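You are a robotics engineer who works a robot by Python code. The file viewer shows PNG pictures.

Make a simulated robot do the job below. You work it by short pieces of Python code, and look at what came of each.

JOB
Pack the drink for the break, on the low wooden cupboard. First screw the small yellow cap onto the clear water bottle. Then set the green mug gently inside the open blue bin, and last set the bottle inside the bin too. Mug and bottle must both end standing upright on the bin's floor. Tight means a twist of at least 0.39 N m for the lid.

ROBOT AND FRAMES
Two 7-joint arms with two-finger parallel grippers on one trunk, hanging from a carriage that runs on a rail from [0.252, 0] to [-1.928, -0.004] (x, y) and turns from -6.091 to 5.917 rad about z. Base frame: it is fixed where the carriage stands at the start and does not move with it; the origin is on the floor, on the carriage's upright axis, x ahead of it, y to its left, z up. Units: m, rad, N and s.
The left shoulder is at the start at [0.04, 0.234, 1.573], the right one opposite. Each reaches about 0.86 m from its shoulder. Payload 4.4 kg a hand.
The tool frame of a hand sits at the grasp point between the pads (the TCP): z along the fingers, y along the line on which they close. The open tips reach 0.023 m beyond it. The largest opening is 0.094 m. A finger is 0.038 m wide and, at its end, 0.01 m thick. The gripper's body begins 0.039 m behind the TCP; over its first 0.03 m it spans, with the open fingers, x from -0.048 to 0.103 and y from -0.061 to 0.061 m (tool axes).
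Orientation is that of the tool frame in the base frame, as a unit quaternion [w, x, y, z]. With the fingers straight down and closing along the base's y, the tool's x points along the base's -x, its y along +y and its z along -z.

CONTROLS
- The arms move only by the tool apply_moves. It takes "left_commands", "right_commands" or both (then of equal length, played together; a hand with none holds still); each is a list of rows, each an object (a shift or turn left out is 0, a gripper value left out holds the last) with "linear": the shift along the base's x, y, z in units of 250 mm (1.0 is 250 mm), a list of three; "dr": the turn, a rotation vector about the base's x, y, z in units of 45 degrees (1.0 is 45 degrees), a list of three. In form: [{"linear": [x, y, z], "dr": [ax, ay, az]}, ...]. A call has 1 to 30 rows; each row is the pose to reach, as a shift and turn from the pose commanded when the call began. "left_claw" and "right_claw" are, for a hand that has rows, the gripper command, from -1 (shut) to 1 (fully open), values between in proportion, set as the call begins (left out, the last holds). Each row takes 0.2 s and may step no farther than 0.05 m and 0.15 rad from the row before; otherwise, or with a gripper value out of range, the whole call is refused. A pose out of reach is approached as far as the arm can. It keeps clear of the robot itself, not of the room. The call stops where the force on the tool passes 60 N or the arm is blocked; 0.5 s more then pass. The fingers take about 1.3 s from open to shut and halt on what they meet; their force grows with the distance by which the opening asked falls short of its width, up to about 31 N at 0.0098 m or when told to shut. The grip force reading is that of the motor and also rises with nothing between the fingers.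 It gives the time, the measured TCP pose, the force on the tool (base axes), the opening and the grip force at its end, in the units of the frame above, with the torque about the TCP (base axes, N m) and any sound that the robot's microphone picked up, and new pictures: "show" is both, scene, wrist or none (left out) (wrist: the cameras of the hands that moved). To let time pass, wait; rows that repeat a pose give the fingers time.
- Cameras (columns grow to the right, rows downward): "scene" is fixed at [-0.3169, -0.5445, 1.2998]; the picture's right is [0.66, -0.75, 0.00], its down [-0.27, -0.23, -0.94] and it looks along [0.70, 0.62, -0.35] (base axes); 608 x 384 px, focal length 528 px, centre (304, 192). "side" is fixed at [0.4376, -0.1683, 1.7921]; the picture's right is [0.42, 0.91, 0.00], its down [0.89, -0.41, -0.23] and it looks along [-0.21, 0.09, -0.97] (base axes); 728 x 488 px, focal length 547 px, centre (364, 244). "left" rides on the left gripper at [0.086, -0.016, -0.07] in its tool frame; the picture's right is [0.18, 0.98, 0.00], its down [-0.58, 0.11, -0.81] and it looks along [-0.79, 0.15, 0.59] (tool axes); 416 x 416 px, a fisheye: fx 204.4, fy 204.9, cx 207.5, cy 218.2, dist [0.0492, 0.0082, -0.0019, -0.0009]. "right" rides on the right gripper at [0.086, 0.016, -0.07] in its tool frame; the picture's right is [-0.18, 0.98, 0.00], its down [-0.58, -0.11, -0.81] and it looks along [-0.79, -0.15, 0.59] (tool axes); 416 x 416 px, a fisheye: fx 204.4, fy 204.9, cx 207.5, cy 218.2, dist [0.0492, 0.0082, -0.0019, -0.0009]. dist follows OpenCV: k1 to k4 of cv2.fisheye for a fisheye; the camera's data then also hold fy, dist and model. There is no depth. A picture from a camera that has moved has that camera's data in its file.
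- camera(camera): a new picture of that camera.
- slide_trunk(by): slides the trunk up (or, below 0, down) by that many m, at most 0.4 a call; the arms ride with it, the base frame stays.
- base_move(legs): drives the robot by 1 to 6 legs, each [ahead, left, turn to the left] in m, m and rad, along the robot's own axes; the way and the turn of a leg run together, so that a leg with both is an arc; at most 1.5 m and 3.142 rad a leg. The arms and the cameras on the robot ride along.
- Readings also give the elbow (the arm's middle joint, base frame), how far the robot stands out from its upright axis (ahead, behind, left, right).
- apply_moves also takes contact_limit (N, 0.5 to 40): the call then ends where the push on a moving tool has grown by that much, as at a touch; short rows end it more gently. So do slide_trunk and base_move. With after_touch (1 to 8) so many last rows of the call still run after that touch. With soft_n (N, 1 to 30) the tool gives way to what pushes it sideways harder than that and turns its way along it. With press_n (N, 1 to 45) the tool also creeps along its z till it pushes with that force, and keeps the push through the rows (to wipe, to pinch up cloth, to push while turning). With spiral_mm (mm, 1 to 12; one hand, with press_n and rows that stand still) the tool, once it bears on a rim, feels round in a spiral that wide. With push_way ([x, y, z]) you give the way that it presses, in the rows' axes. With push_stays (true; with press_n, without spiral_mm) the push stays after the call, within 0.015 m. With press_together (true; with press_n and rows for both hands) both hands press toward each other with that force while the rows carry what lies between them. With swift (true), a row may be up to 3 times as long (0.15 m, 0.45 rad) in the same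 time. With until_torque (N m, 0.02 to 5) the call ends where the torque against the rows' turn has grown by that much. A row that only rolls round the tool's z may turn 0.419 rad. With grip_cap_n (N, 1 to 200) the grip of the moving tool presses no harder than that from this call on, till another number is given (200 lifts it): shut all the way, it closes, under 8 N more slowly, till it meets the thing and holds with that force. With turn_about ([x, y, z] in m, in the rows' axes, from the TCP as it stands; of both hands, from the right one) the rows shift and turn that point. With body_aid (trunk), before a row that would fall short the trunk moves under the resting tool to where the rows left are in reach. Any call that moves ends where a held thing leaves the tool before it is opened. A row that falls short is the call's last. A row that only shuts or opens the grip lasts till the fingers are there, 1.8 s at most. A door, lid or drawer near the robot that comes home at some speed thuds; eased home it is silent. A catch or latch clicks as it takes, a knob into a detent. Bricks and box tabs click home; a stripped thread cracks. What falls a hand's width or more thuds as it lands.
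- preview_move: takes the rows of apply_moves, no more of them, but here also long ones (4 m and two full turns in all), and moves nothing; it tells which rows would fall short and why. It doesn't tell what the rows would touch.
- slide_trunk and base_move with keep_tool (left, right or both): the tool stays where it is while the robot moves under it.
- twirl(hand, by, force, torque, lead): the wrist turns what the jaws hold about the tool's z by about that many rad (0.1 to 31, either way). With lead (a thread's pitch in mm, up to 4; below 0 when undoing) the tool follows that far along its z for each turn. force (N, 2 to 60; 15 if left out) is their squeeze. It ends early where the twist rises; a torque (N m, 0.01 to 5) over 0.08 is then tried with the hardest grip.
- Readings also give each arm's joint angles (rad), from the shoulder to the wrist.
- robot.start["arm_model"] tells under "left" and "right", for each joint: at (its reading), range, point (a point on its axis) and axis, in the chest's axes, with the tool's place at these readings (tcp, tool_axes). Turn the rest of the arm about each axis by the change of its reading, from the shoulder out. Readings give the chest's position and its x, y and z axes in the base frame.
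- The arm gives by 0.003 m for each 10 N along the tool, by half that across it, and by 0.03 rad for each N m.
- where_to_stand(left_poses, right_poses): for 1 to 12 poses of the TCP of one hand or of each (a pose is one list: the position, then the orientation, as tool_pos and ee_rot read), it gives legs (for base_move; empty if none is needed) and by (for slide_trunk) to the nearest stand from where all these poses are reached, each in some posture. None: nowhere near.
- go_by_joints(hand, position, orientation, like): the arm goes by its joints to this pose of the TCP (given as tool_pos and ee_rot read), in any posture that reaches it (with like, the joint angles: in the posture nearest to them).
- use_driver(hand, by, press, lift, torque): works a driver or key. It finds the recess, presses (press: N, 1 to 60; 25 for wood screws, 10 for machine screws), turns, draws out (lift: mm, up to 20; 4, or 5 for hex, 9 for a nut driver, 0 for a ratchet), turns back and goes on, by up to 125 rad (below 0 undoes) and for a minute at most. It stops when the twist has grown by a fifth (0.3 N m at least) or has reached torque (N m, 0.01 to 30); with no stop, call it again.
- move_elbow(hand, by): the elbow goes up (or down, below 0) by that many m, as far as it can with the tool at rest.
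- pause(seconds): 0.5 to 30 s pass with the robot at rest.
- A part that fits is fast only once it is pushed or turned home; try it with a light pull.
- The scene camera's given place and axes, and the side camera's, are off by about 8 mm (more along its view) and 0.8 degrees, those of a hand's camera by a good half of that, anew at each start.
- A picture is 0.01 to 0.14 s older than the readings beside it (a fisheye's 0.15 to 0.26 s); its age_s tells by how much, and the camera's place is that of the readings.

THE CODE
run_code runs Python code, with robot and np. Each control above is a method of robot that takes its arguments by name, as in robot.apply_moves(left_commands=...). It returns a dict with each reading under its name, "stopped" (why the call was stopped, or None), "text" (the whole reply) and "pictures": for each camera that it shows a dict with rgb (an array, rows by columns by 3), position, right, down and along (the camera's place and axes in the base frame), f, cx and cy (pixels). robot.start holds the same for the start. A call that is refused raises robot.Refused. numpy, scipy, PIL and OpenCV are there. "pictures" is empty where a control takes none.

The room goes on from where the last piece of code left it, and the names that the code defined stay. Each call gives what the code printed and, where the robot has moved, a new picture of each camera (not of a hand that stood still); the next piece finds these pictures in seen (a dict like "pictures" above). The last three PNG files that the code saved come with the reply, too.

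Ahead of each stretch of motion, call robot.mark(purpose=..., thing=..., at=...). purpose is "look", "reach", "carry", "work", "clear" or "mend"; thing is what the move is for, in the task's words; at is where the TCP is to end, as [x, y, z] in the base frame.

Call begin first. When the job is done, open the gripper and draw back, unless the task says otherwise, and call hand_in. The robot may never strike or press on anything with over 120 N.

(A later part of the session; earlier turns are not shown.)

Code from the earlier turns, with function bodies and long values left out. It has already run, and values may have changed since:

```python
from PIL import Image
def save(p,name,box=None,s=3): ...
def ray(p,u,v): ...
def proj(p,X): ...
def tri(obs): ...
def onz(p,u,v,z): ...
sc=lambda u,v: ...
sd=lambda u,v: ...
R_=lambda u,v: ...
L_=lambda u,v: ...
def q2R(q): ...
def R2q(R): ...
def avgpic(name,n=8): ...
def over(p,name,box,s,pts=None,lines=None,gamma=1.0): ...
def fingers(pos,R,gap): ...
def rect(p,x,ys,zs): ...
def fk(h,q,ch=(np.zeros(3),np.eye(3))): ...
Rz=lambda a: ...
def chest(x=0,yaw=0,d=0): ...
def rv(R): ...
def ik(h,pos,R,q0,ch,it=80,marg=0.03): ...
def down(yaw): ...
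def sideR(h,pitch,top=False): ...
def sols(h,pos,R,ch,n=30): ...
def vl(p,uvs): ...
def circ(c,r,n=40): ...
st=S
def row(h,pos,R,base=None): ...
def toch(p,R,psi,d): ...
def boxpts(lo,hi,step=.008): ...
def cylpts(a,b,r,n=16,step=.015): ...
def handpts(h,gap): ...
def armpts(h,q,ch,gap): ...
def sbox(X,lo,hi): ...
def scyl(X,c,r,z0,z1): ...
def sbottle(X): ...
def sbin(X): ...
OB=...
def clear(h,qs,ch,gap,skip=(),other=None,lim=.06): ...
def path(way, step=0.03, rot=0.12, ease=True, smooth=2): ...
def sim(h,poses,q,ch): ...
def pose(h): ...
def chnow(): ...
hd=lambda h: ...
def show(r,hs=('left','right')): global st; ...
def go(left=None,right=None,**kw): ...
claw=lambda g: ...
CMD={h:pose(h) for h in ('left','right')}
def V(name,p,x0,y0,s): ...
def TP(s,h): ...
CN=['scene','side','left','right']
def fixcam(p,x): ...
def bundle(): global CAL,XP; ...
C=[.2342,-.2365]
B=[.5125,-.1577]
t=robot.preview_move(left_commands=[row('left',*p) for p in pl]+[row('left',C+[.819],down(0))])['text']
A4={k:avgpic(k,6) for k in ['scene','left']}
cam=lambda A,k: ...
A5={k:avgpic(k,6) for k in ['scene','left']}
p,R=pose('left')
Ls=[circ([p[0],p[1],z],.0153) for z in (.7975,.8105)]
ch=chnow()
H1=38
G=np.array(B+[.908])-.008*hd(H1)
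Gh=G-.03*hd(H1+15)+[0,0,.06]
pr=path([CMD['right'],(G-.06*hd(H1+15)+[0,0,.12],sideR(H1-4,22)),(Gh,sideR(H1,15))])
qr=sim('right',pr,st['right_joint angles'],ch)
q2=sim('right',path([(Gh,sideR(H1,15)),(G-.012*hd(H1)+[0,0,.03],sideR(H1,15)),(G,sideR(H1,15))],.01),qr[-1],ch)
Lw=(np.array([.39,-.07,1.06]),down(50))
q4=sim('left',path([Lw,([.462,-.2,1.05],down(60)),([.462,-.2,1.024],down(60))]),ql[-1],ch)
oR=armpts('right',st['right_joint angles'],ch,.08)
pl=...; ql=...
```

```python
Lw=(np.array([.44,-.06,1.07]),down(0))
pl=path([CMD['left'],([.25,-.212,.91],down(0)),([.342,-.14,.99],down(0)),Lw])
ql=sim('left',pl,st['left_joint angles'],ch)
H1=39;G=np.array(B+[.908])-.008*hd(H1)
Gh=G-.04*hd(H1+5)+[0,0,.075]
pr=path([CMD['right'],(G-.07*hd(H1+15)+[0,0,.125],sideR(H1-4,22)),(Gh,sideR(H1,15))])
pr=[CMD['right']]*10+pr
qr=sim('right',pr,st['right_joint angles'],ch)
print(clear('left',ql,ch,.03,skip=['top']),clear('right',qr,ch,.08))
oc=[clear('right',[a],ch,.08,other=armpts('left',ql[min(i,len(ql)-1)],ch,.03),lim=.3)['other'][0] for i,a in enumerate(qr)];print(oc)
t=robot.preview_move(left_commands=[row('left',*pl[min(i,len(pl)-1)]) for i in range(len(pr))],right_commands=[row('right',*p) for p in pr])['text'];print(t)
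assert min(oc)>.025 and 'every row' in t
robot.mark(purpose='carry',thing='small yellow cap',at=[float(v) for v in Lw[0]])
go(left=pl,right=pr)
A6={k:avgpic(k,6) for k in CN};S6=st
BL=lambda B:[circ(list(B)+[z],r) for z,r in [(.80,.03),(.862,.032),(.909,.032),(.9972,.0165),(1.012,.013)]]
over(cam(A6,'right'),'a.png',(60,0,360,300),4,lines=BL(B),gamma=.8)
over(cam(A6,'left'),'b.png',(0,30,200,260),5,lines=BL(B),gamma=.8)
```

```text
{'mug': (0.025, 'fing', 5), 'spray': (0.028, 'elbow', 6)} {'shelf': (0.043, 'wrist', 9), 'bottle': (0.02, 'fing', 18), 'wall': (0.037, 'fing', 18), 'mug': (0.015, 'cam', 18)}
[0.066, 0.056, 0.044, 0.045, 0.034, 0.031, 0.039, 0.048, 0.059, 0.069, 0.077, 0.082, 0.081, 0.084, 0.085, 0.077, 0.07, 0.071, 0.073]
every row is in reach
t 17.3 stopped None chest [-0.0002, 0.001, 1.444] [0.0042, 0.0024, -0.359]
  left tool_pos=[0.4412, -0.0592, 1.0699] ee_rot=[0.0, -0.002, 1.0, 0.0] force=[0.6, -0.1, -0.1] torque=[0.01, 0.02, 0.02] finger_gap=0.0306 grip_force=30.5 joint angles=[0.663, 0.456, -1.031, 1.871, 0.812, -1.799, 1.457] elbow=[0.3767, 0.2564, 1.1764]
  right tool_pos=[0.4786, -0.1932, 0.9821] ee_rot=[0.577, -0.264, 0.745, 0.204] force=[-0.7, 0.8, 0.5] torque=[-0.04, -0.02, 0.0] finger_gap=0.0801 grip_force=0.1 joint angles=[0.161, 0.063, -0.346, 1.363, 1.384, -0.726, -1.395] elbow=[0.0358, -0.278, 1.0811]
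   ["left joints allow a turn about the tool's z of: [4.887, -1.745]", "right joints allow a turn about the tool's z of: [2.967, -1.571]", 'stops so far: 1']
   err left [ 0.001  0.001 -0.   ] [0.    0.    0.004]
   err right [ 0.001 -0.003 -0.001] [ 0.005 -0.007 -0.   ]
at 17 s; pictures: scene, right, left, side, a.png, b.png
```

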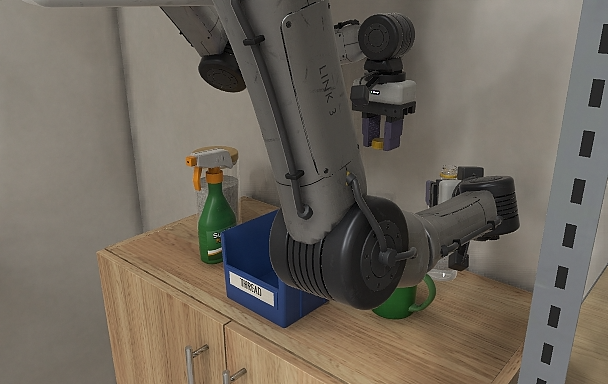

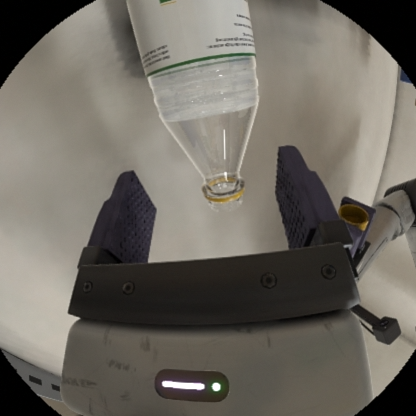

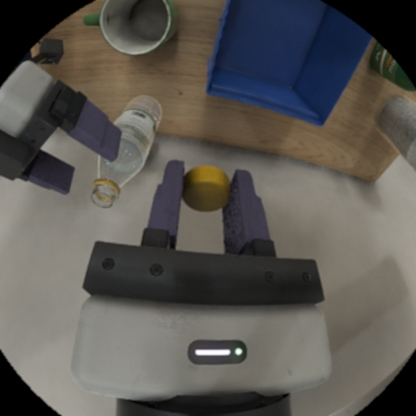

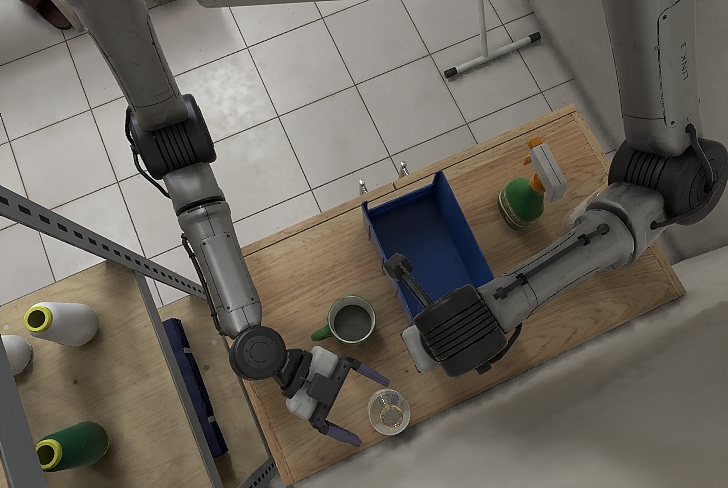

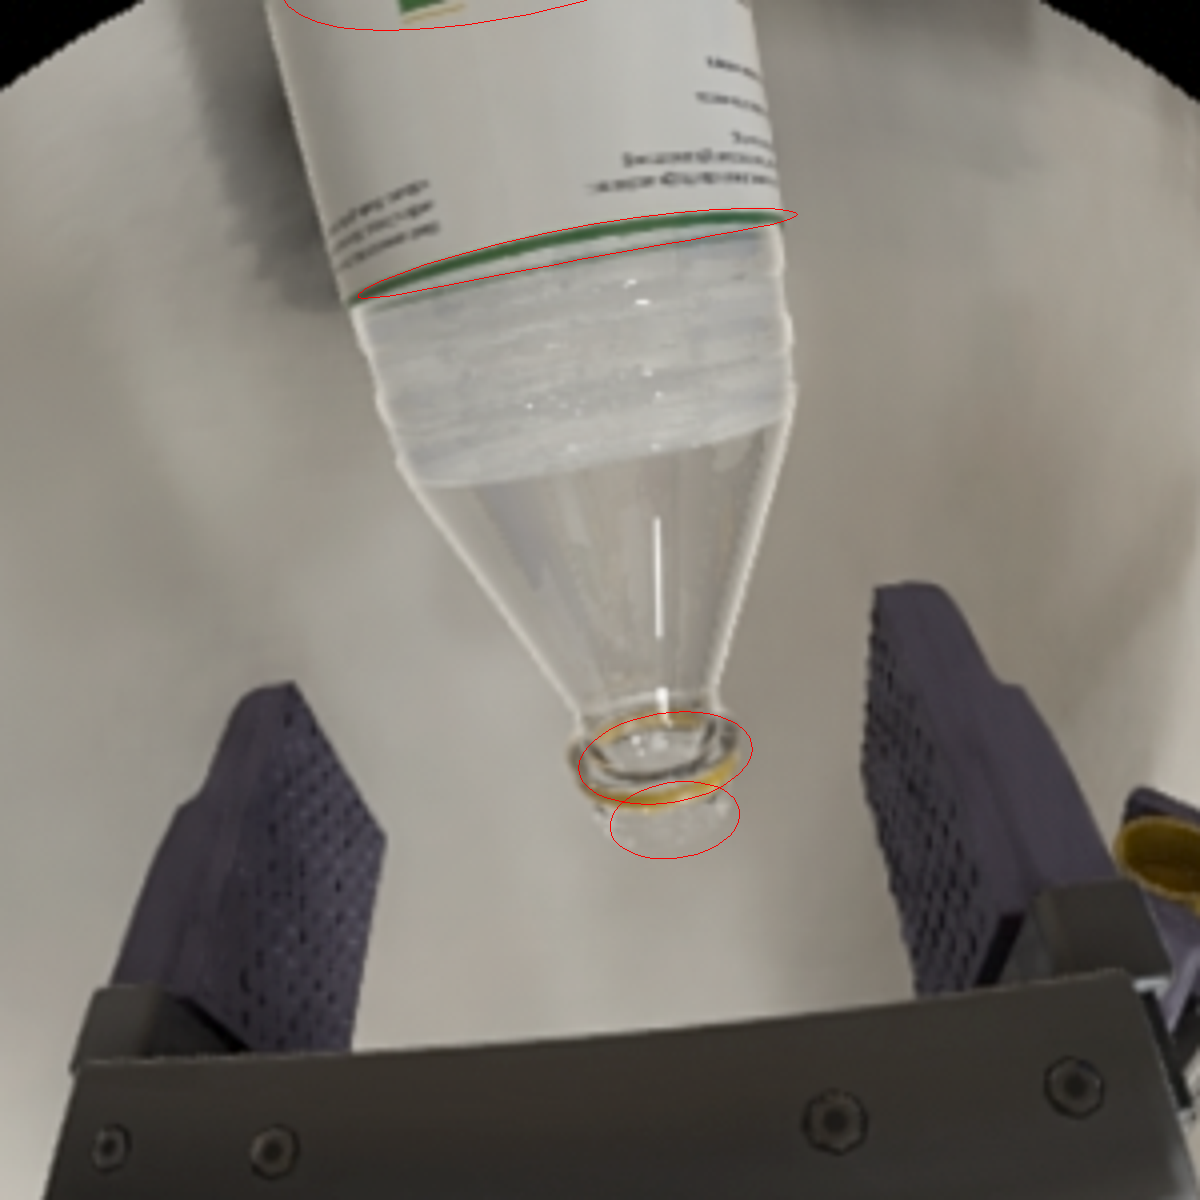

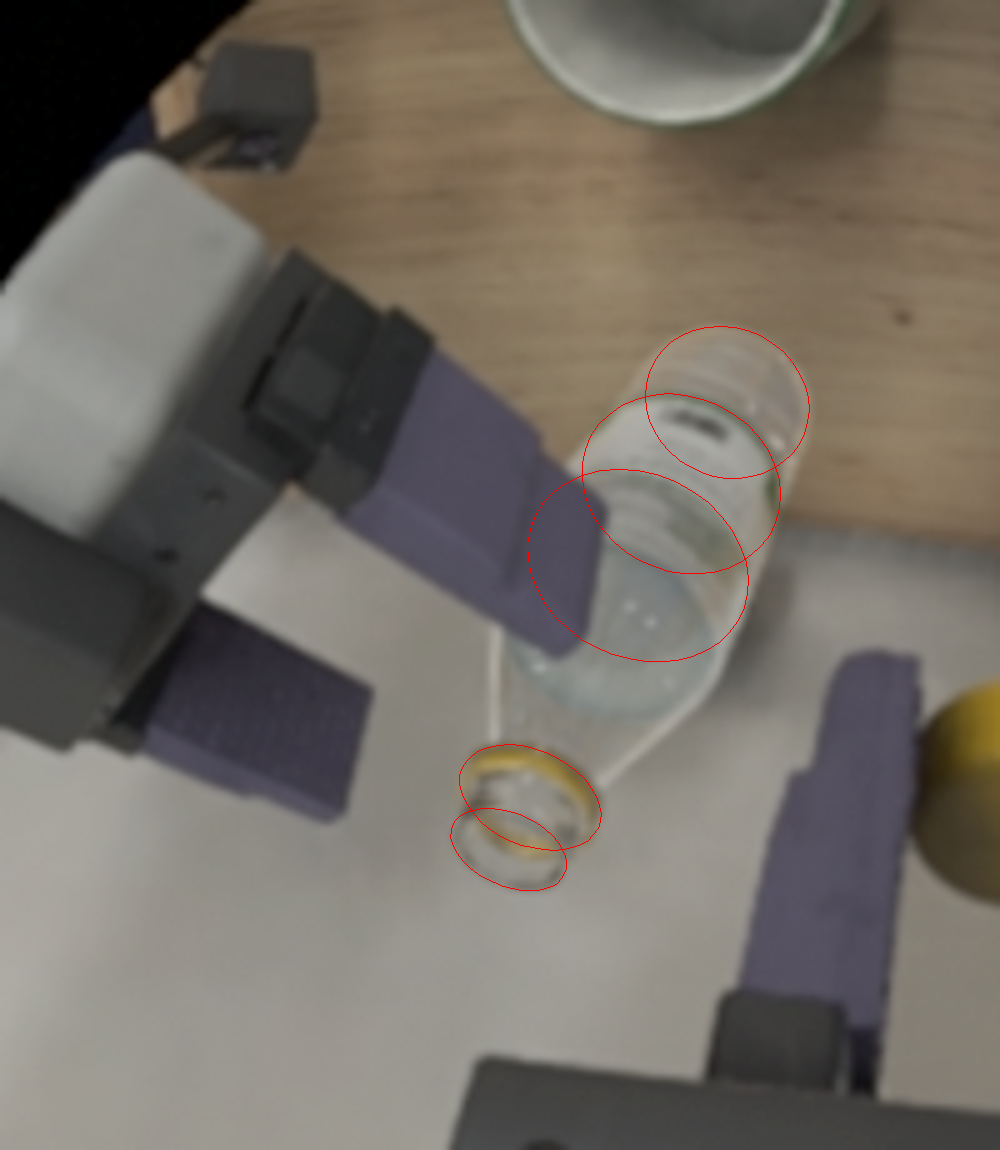

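```python
B=[.513,-.1585]
G=np.array(B+[.906])-.007*hd(H1)
pr=path([CMD['right'],(G-.012*hd(H1)+[0,0,.04],sideR(H1,15)),(G,sideR(H1,15))],.015)
qr=sim('right',pr,st['right_joint angles'],chnow());print(clear('right',qr,chnow(),.08))
robot.mark(purpose='reach',thing='clear water bottle',at=[float(v) for v in G])
go(right=pr,contact_limit=4)
A7={k:avgpic(k,6) for k in CN};S7=st
over(cam(A7,'right'),'a.png',(60,0,360,300),3,lines=BL(B),gamma=.8)
over(cam(A7,'side'),'b.png',(270,290,450,470),6,gamma=.8)
```

```text
{'wall': (0.007, 'fing', 7), 'bottle': (0.007, 'body', 7), 'mug': (0.015, 'cam', 2), 'top': (0.016, 'cam', 7)}
t 21.2 stopped None chest [-0.0003, 0.0011, 1.4439] [0.0042, 0.0024, -0.359]
  right tool_pos=[0.5059, -0.1639, 0.9059] ee_rot=[0.576, -0.265, 0.745, 0.206] force=[0.1, -0.4, 0.5] torque=[0.01, -0.01, -0.02] finger_gap=0.0801 grip_force=0.2 joint angles=[0.279, -0.091, -0.262, 0.902, 1.592, -0.728, -1.85] elbow=[0.0941, -0.2386, 1.0925]
   ["right joints allow a turn about the tool's z of: [4.887, -1.047]", 'stops so far: 1']
   err right [-0.002 -0.001 -0.   ] [ 0.006 -0.005  0.004]
at 21 s; pictures: scene, right, side, a.png, b.png
```

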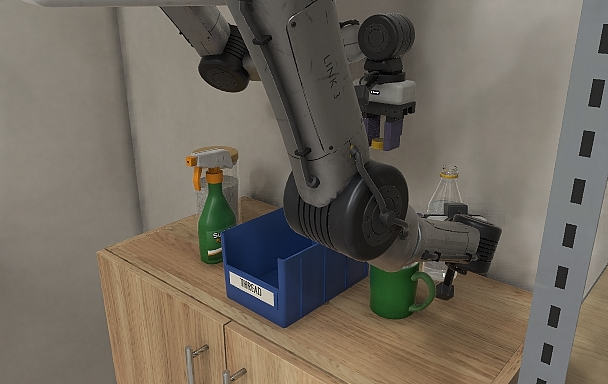

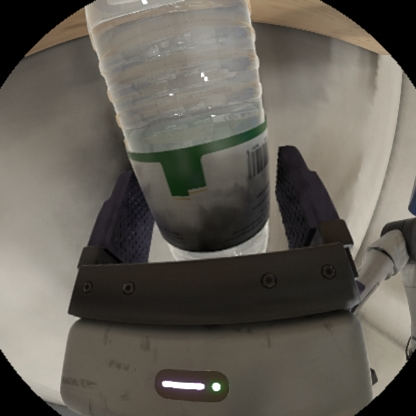

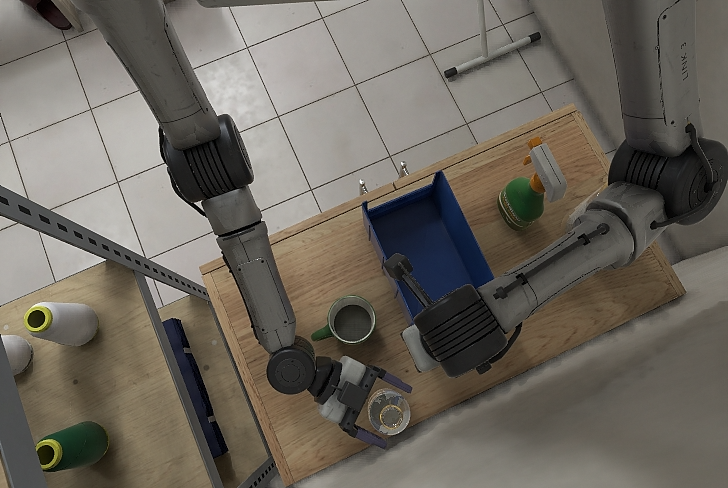

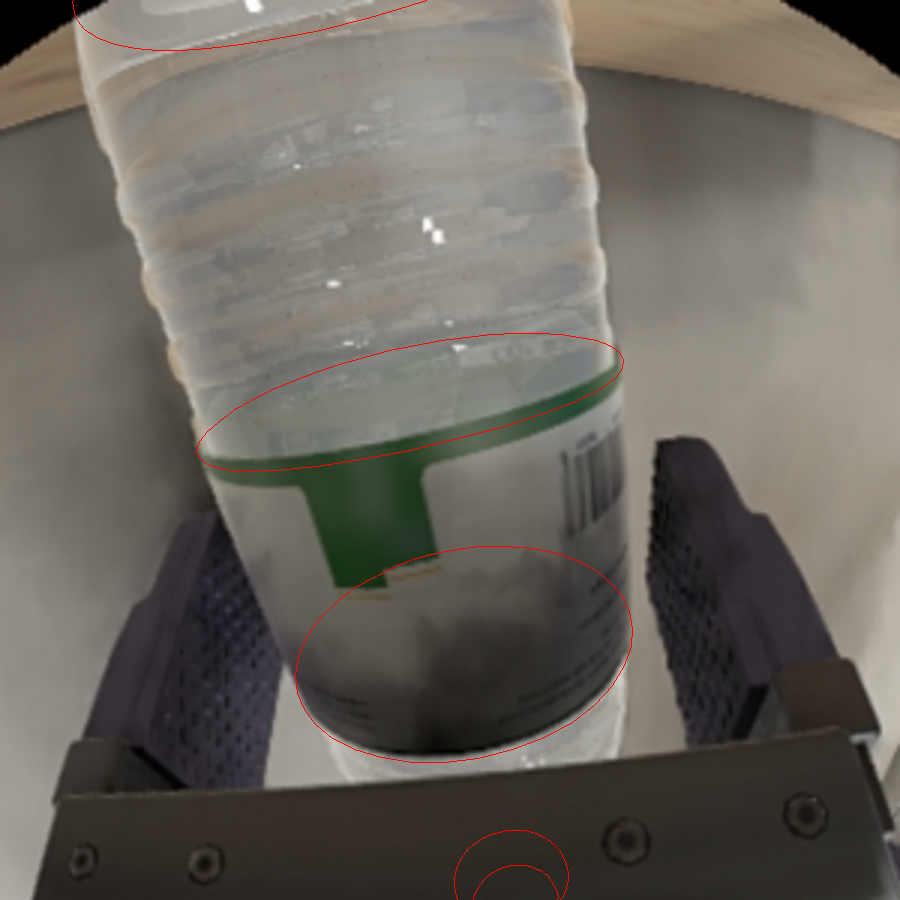

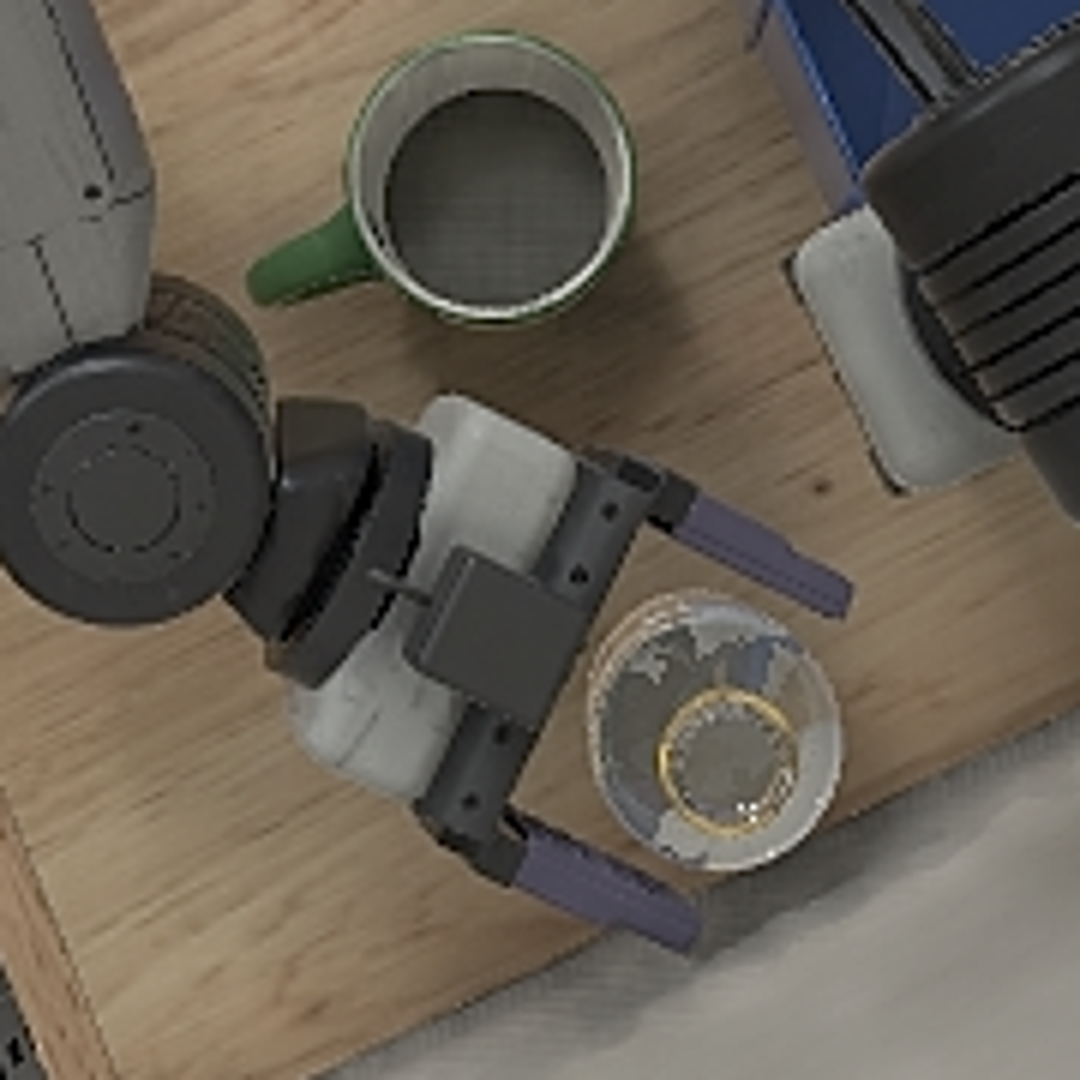

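```python
go(right=[CMD['right']],right_claw=-1,grip_cap_n=20)
A8={k:avgpic(k,6) for k in CN};S8=st
i=[over(cam(A,'scene'),None,(410,155,480,290),7,lines=BL([.5125,-.1577])[3:]) for A in (A7,A8)]
Image.fromarray(np.hstack(i)).save('a.png')
over(cam(A8,'side'),'b.png',(320,350,440,470),7,gamma=.8)
```

```text
t 22.7 stopped None chest [-0.0004, 0.0012, 1.4439] [0.0042, 0.0024, -0.359]
  right tool_pos=[0.5055, -0.1633, 0.9036] ee_rot=[0.577, -0.264, 0.745, 0.206] force=[0.0, -0.7, -0.1] torque=[-0.02, -0.03, 0.0] finger_gap=0.0616 grip_force=16.6 joint angles=[0.281, -0.093, -0.26, 0.897, 1.593, -0.73, -1.855] elbow=[0.0941, -0.2386, 1.0925]
   ['left_mean force: [0.03, -0.11, 0.01]', 'right_mean force: [-0.07, 0.6, 0.21]', "right joints allow a turn about the tool's z of: [4.887, -1.047]", 'stops so far: 1']
   err right [-0.002 -0.    -0.002] [ 0.008 -0.006  0.002]
at 23 s; pictures: scene, right, side, a.png, b.png
```

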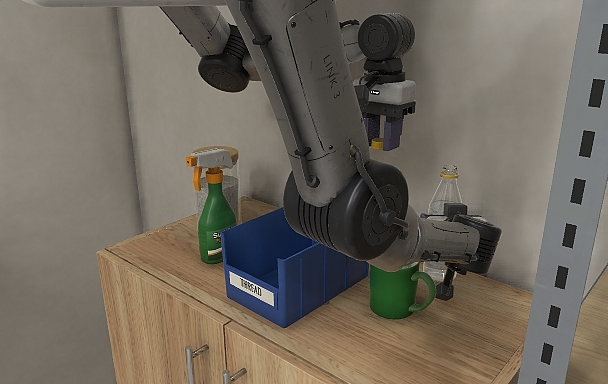

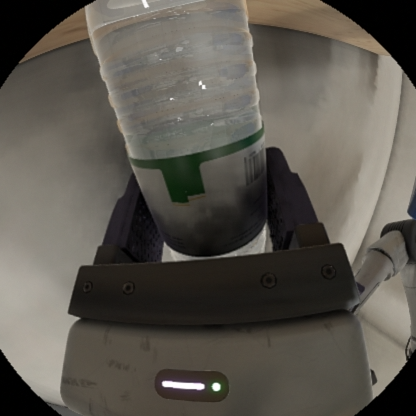

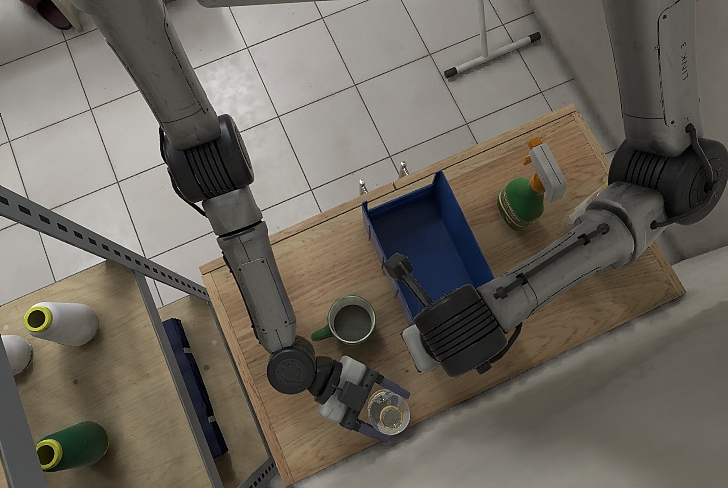

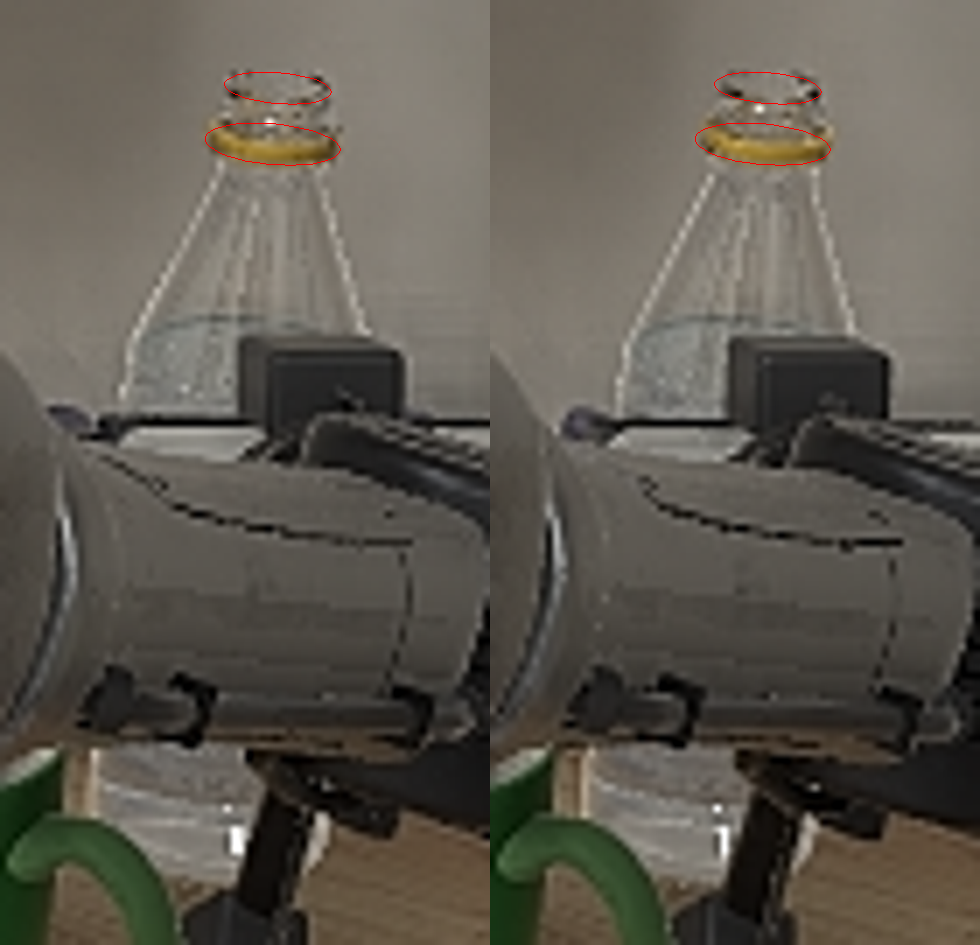

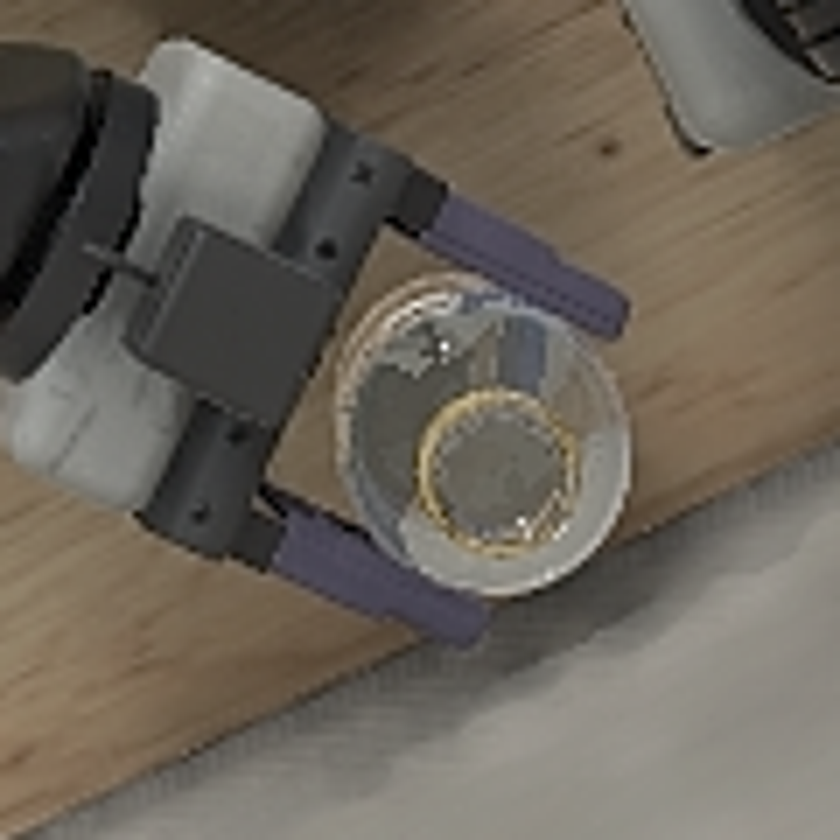

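```python
ch=chnow();off=.0085
hp=handpts('left',.03);print({k:np.hypot(v[:,0],v[:,1]).max().round(3) for k,v in hp.items()})
def bpath(W,H2):
    g=lambda b,h,z:(np.array(list(b)+[z])-.007*hd(h),sideR(h,15))
    return path([CMD['right'],g([.510,-.163],H1+1,.916),g([.482,-.205],(H1+H2)/2+2,.918),g([W[0]+.003,W[1]+.001],H2,.915),g(W,H2,.905)],.009,smooth=1)
for W,H2 in [([.437,-.222],50),([.435,-.23],46),([.435,-.235],48),([.44,-.215],54)]:
    pr=bpath(W,H2);qr=sim('right',pr,st['right_joint angles'],ch);print(W,H2,len(pr),qr[-1],clear('right',qr,ch,.062,skip=['bottle'],lim=.08))
    oR=armpts('right',qr[-1],ch,.062)
    pl=path([CMD['left'],(W+[1.06],down(40)),(W+[1.025],down(40))])+[(np.array(W+[1.023]),down(a)) for a in range(40,-261,-20)]
    ql=sim('left',pl,st['left_joint angles'],ch);print('    ',ql[-16],ql[-1],fk('left',ql[-1],ch)[2][3],clear('left',ql,ch,.03,skip=['bottle'],other=oR))
```

```text
{'fing': np.float64(0.035), 'body': np.float64(0.055), 'cam': np.float64(0.117)}
[0.437, -0.222] 50 16 [ 0.194  0.105 -0.28   1.072  1.636 -0.98  -1.803] {'wall': (0.013, 'fing', 0), 'mug': (0.008, 'body', 15), 'top': (0.015, 'cam', 15), 'shelf': (0.041, 'wrist', 15), 'post': (0.072, 'fore', 14)}
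     [ 0.685 -0.012 -0.999  1.315  0.562 -1.713  2.026] [ 1.204  0.076 -1.812  1.314  1.266 -1.232 -2.844] [0.444 0.083 1.302] {'other': (0.038, 'fing', 25), 'wall': (0.013, 'cam', 22)}
[0.435, -0.23] 46 16 [ 0.161  0.106 -0.258  1.112  1.633 -0.927 -1.785] {'wall': (0.013, 'fing', 0), 'mug': (0.008, 'body', 15), 'top': (0.015, 'cam', 15), 'shelf': (0.041, 'wrist', 15), 'post': (0.072, 'fore', 13)}
     [ 0.692 -0.032 -1.003  1.289  0.558 -1.707  2.028] [ 1.199  0.055 -1.807  1.289  1.267 -1.236 -2.849] [0.441 0.076 1.301] {'other': (0.038, 'fing', 25), 'wall': (0.015, 'cam', 22)}
[0.435, -0.235] 48 17 [ 0.182  0.116 -0.261  1.085  1.644 -0.966 -1.799] {'wall': (0.013, 'fing', 0), 'mug': (0.008, 'body', 16), 'top': (0.015, 'cam', 16), 'shelf': (0.032, 'wrist', 16), 'post': (0.066, 'fore', 16)}
     [ 0.698 -0.045 -1.004  1.269  0.557 -1.701  2.026] [ 1.196  0.041 -1.801  1.269  1.268 -1.239 -2.857] [0.439 0.071 1.3  ] {'other': (0.038, 'fing', 25), 'wall': (0.015, 'cam', 22)}
[0.44, -0.215] 54 15 [ 0.232  0.102 -0.302  1.023  1.64  -1.034 -1.826] {'wall': (0.013, 'fing', 0), 'mug': (0.009, 'body', 14), 'top': (0.015, 'cam', 14), 'shelf': (0.04, 'wrist', 12), 'post': (0.07, 'elbow', 12)}
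     [ 0.681  0.006 -0.995  1.333  0.566 -1.717  2.022] [ 1.206  0.096 -1.814  1.332  1.265 -1.229 -2.845] [0.447 0.09  1.303] {'other': (0.038, 'fing', 25), 'wall': (0.01, 'cam', 22)}
at 23 s; pictures: none, as the robot has not moved
```

```python
W=[.434,-.228];H2=48
pr=bpath(W,H2)
t=robot.preview_move(right_commands=[row('right',*p,CMD['right']) for p in pr])['text'];print(t);assert 'every row' in t
robot.mark(purpose='carry',thing='clear water bottle',at=[float(v) for v in pr[-1][0]])
go(right=pr)
A9={k:avgpic(k,6) for k in CN};S9=st
p8,R8=TP(S8,'right');p9,R9=TP(S9,'right')
ring=R9@R8.T@(np.array([.5128,-.1585,.9972])-p8)+p9;print(ring.round(4), 'axis',R9@R8.T@[0,0,1])
over(cam(A9,'scene'),'a.png',(420,160,500,260),9,lines=BL(ring[:2])[3:])
over(cam(A9,'side'),'b.png',(250,290,390,440),7,gamma=.8,lines=BL(ring[:2])[3:4])
over(cam(A9,'left'),'c.png',(10,80,130,200),8,gamma=.8,lines=BL(ring[:2])[3:])
```

```text
every row is in reach
t 26.3 stopped None chest [-0.0004, 0.0012, 1.4439] [0.0042, 0.0024, -0.359]
  right tool_pos=[0.4274, -0.2329, 0.9046] ee_rot=[0.557, -0.32, 0.725, 0.247] force=[0.3, 0.1, -4.2] torque=[-0.06, 0.04, -0.02] finger_gap=0.0615 grip_force=17.3 joint angles=[0.161, 0.106, -0.258, 1.115, 1.627, -0.955, -1.785] elbow=[0.0273, -0.2942, 1.0791]
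   ["right joints allow a turn about the tool's z of: [4.887, -1.222]", 'stops so far: 1']
   err right [-0.002  0.    -0.   ] [ 0.003 -0.    -0.005]
[ 0.434 -0.227  0.998] axis [0.005 0.006 1.   ]
at 26 s; pictures: scene, right, side, a.png, b.png, c.png
```

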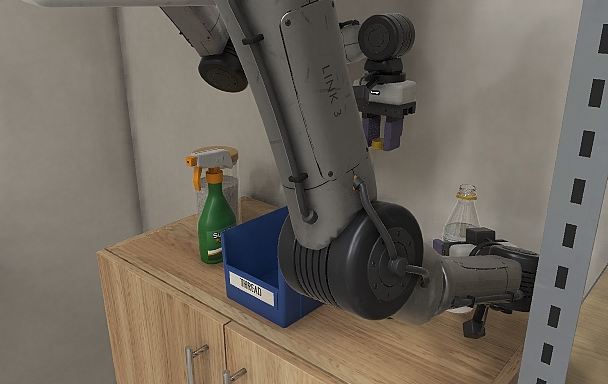

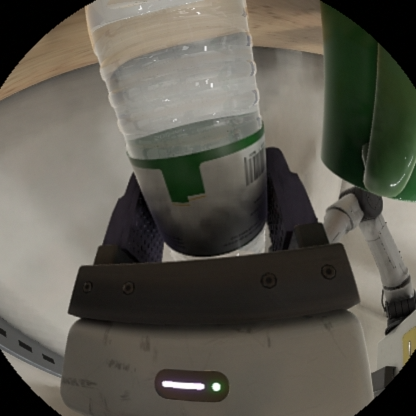

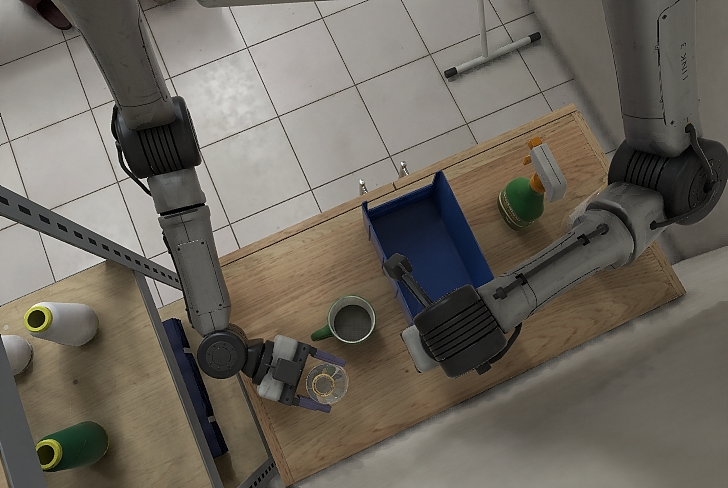

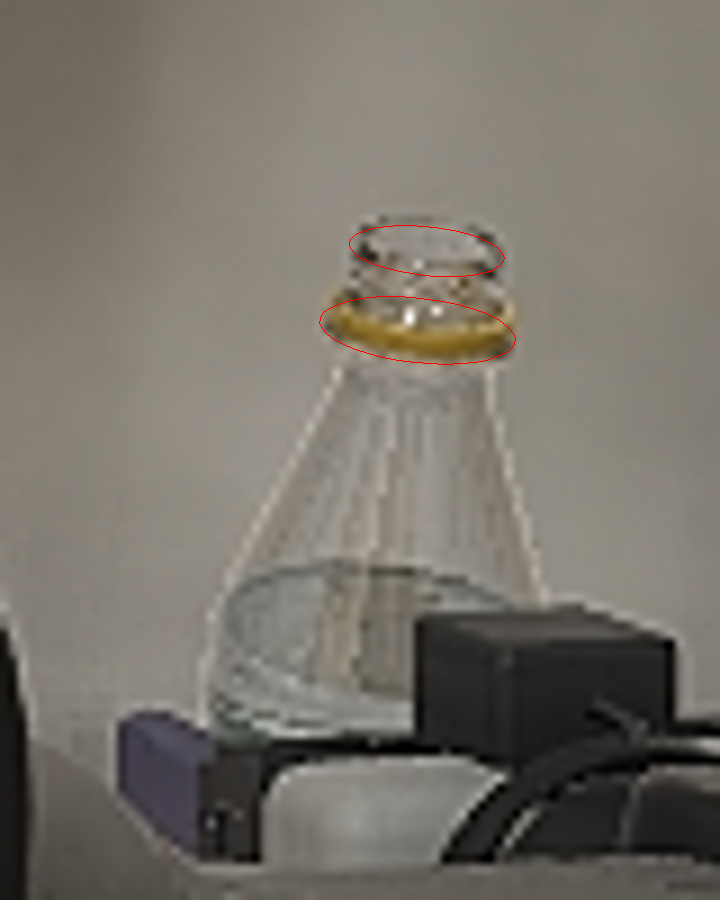

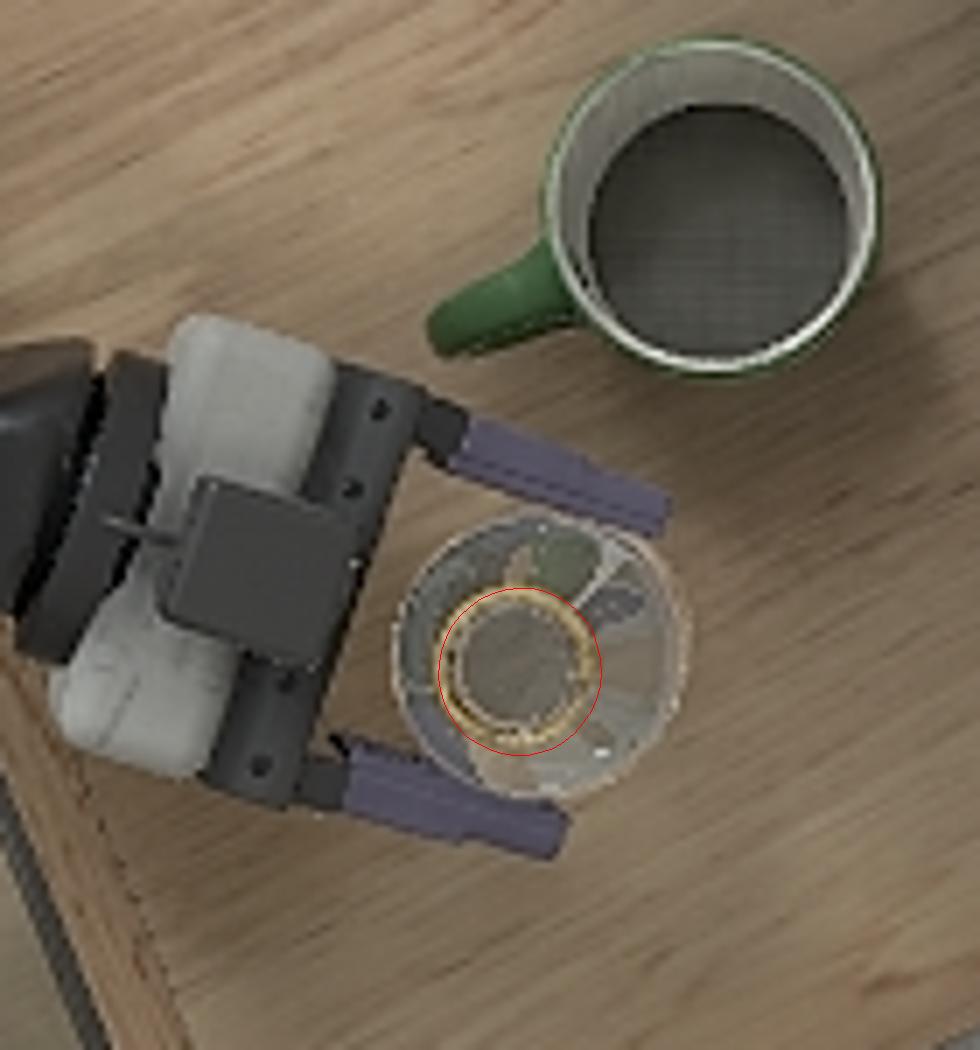

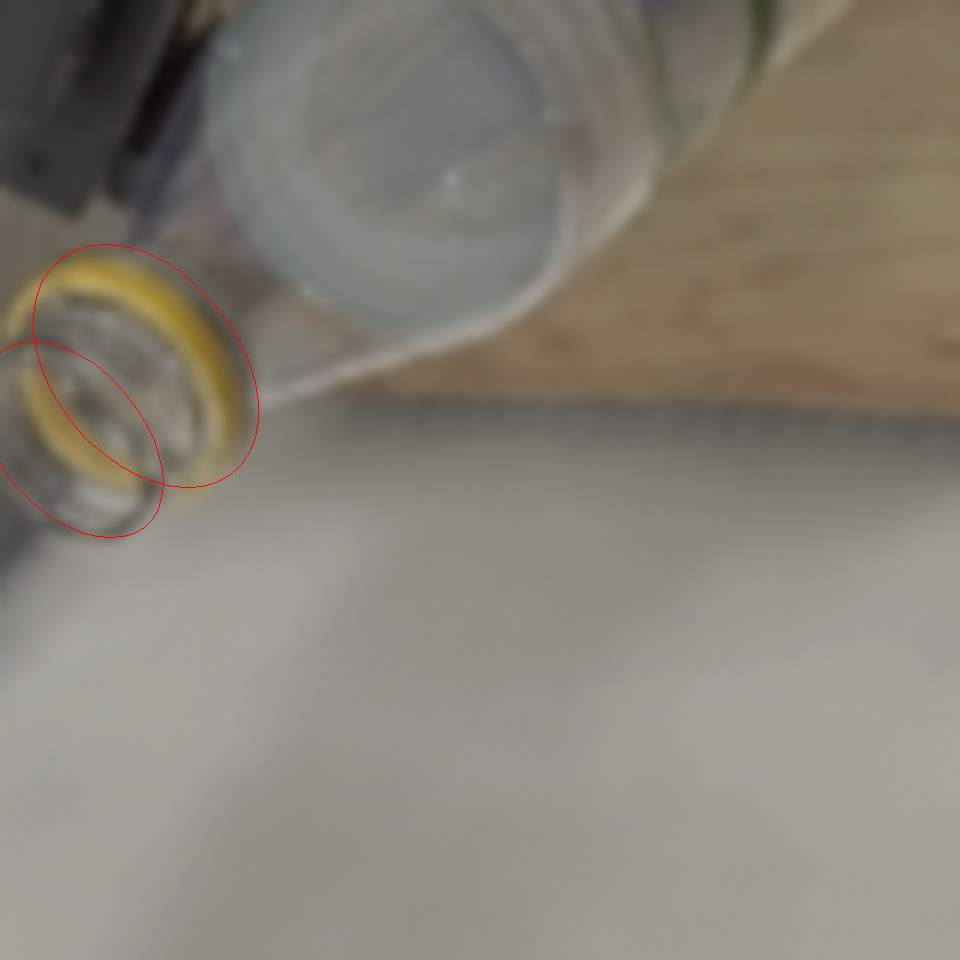

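```python
Y0=65;N=np.array([.4332,-.2278]);capoff=np.array([-.001,.0004,0])
Lt=np.r_[N,1.048]-down(Y0)@capoff
pl=path([CMD['left'],(Lt+[0,.02,.015],down(Y0-8)),(Lt,down(Y0))],.025,.13,smooth=1)
ql=sim('left',pl,st['left_joint angles'],ch);B=list(N);print(ql[-1],clear('left',ql,ch,.03,other=armpts('right',st['right_joint angles'],ch,.062)))
pr=[(CMD['right'][0]-[0,0,z],CMD['right'][1]) for z in (.001,.002,.0028)]
t=robot.preview_move(left_commands=[row('left',*p,CMD['left']) for p in pl])['text'];print(t);assert 'every row' in t
robot.mark(purpose='carry',thing='small yellow cap',at=[float(v) for v in Lt])
go(left=pl,right=pr)
A10={k:avgpic(k,8) for k in CN};S10=st
p,R=pose('left');c=p+R@capoff
Ls=BL(N)[3:]+[circ(c-[0,0,z],.0155) for z in (.0125,.0255)]
over(cam(A10,'scene'),'a.png',(435,140,505,220),12,lines=Ls)
over(cam(A10,'left'),'b.png',(150,110,270,230),9,gamma=.7,lines=Ls)
over(cam(A10,'left'),'c.png',(150,110,270,230),9,gamma=.7)
```

```text
[ 0.652 -0.065 -0.898  1.354  0.473 -1.81   2.418] {'bottle': (0.008, 'fing', 10)}
every row is in reach
t 28.9 stopped None chest [-0.0004, 0.0011, 1.4437] [0.0042, 0.0024, -0.359]
  left tool_pos=[0.4331, -0.2291, 1.0463] ee_rot=[-0.002, -0.538, 0.843, 0.0] force=[1.0, 0.0, 0.4] torque=[-0.02, 0.0, 0.01] finger_gap=0.0306 grip_force=31.4 joint angles=[0.641, -0.065, -0.888, 1.363, 0.463, -1.813, 2.416] elbow=[0.3262, 0.0779, 1.158]
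  right tool_pos=[0.4287, -0.2331, 0.903] ee_rot=[0.559, -0.32, 0.723, 0.249] force=[-2.6, 1.8, 4.5] torque=[0.12, 0.03, 0.04] finger_gap=0.0615 grip_force=17.3 joint angles=[0.166, 0.105, -0.257, 1.101, 1.635, -0.96, -1.798] elbow=[0.029, -0.2939, 1.078]
   ["left joints allow a turn about the tool's z of: [5.76, -0.698]", "right joints allow a turn about the tool's z of: [4.887, -1.047]", 'stops so far: 1']
   err left [-0.    -0.    -0.002] [-0.002  0.003  0.002]
   err right [-0.001  0.     0.001] [ 0.008 -0.004 -0.003]
at 29 s; pictures: scene, left, side, a.png, b.png, c.png
```

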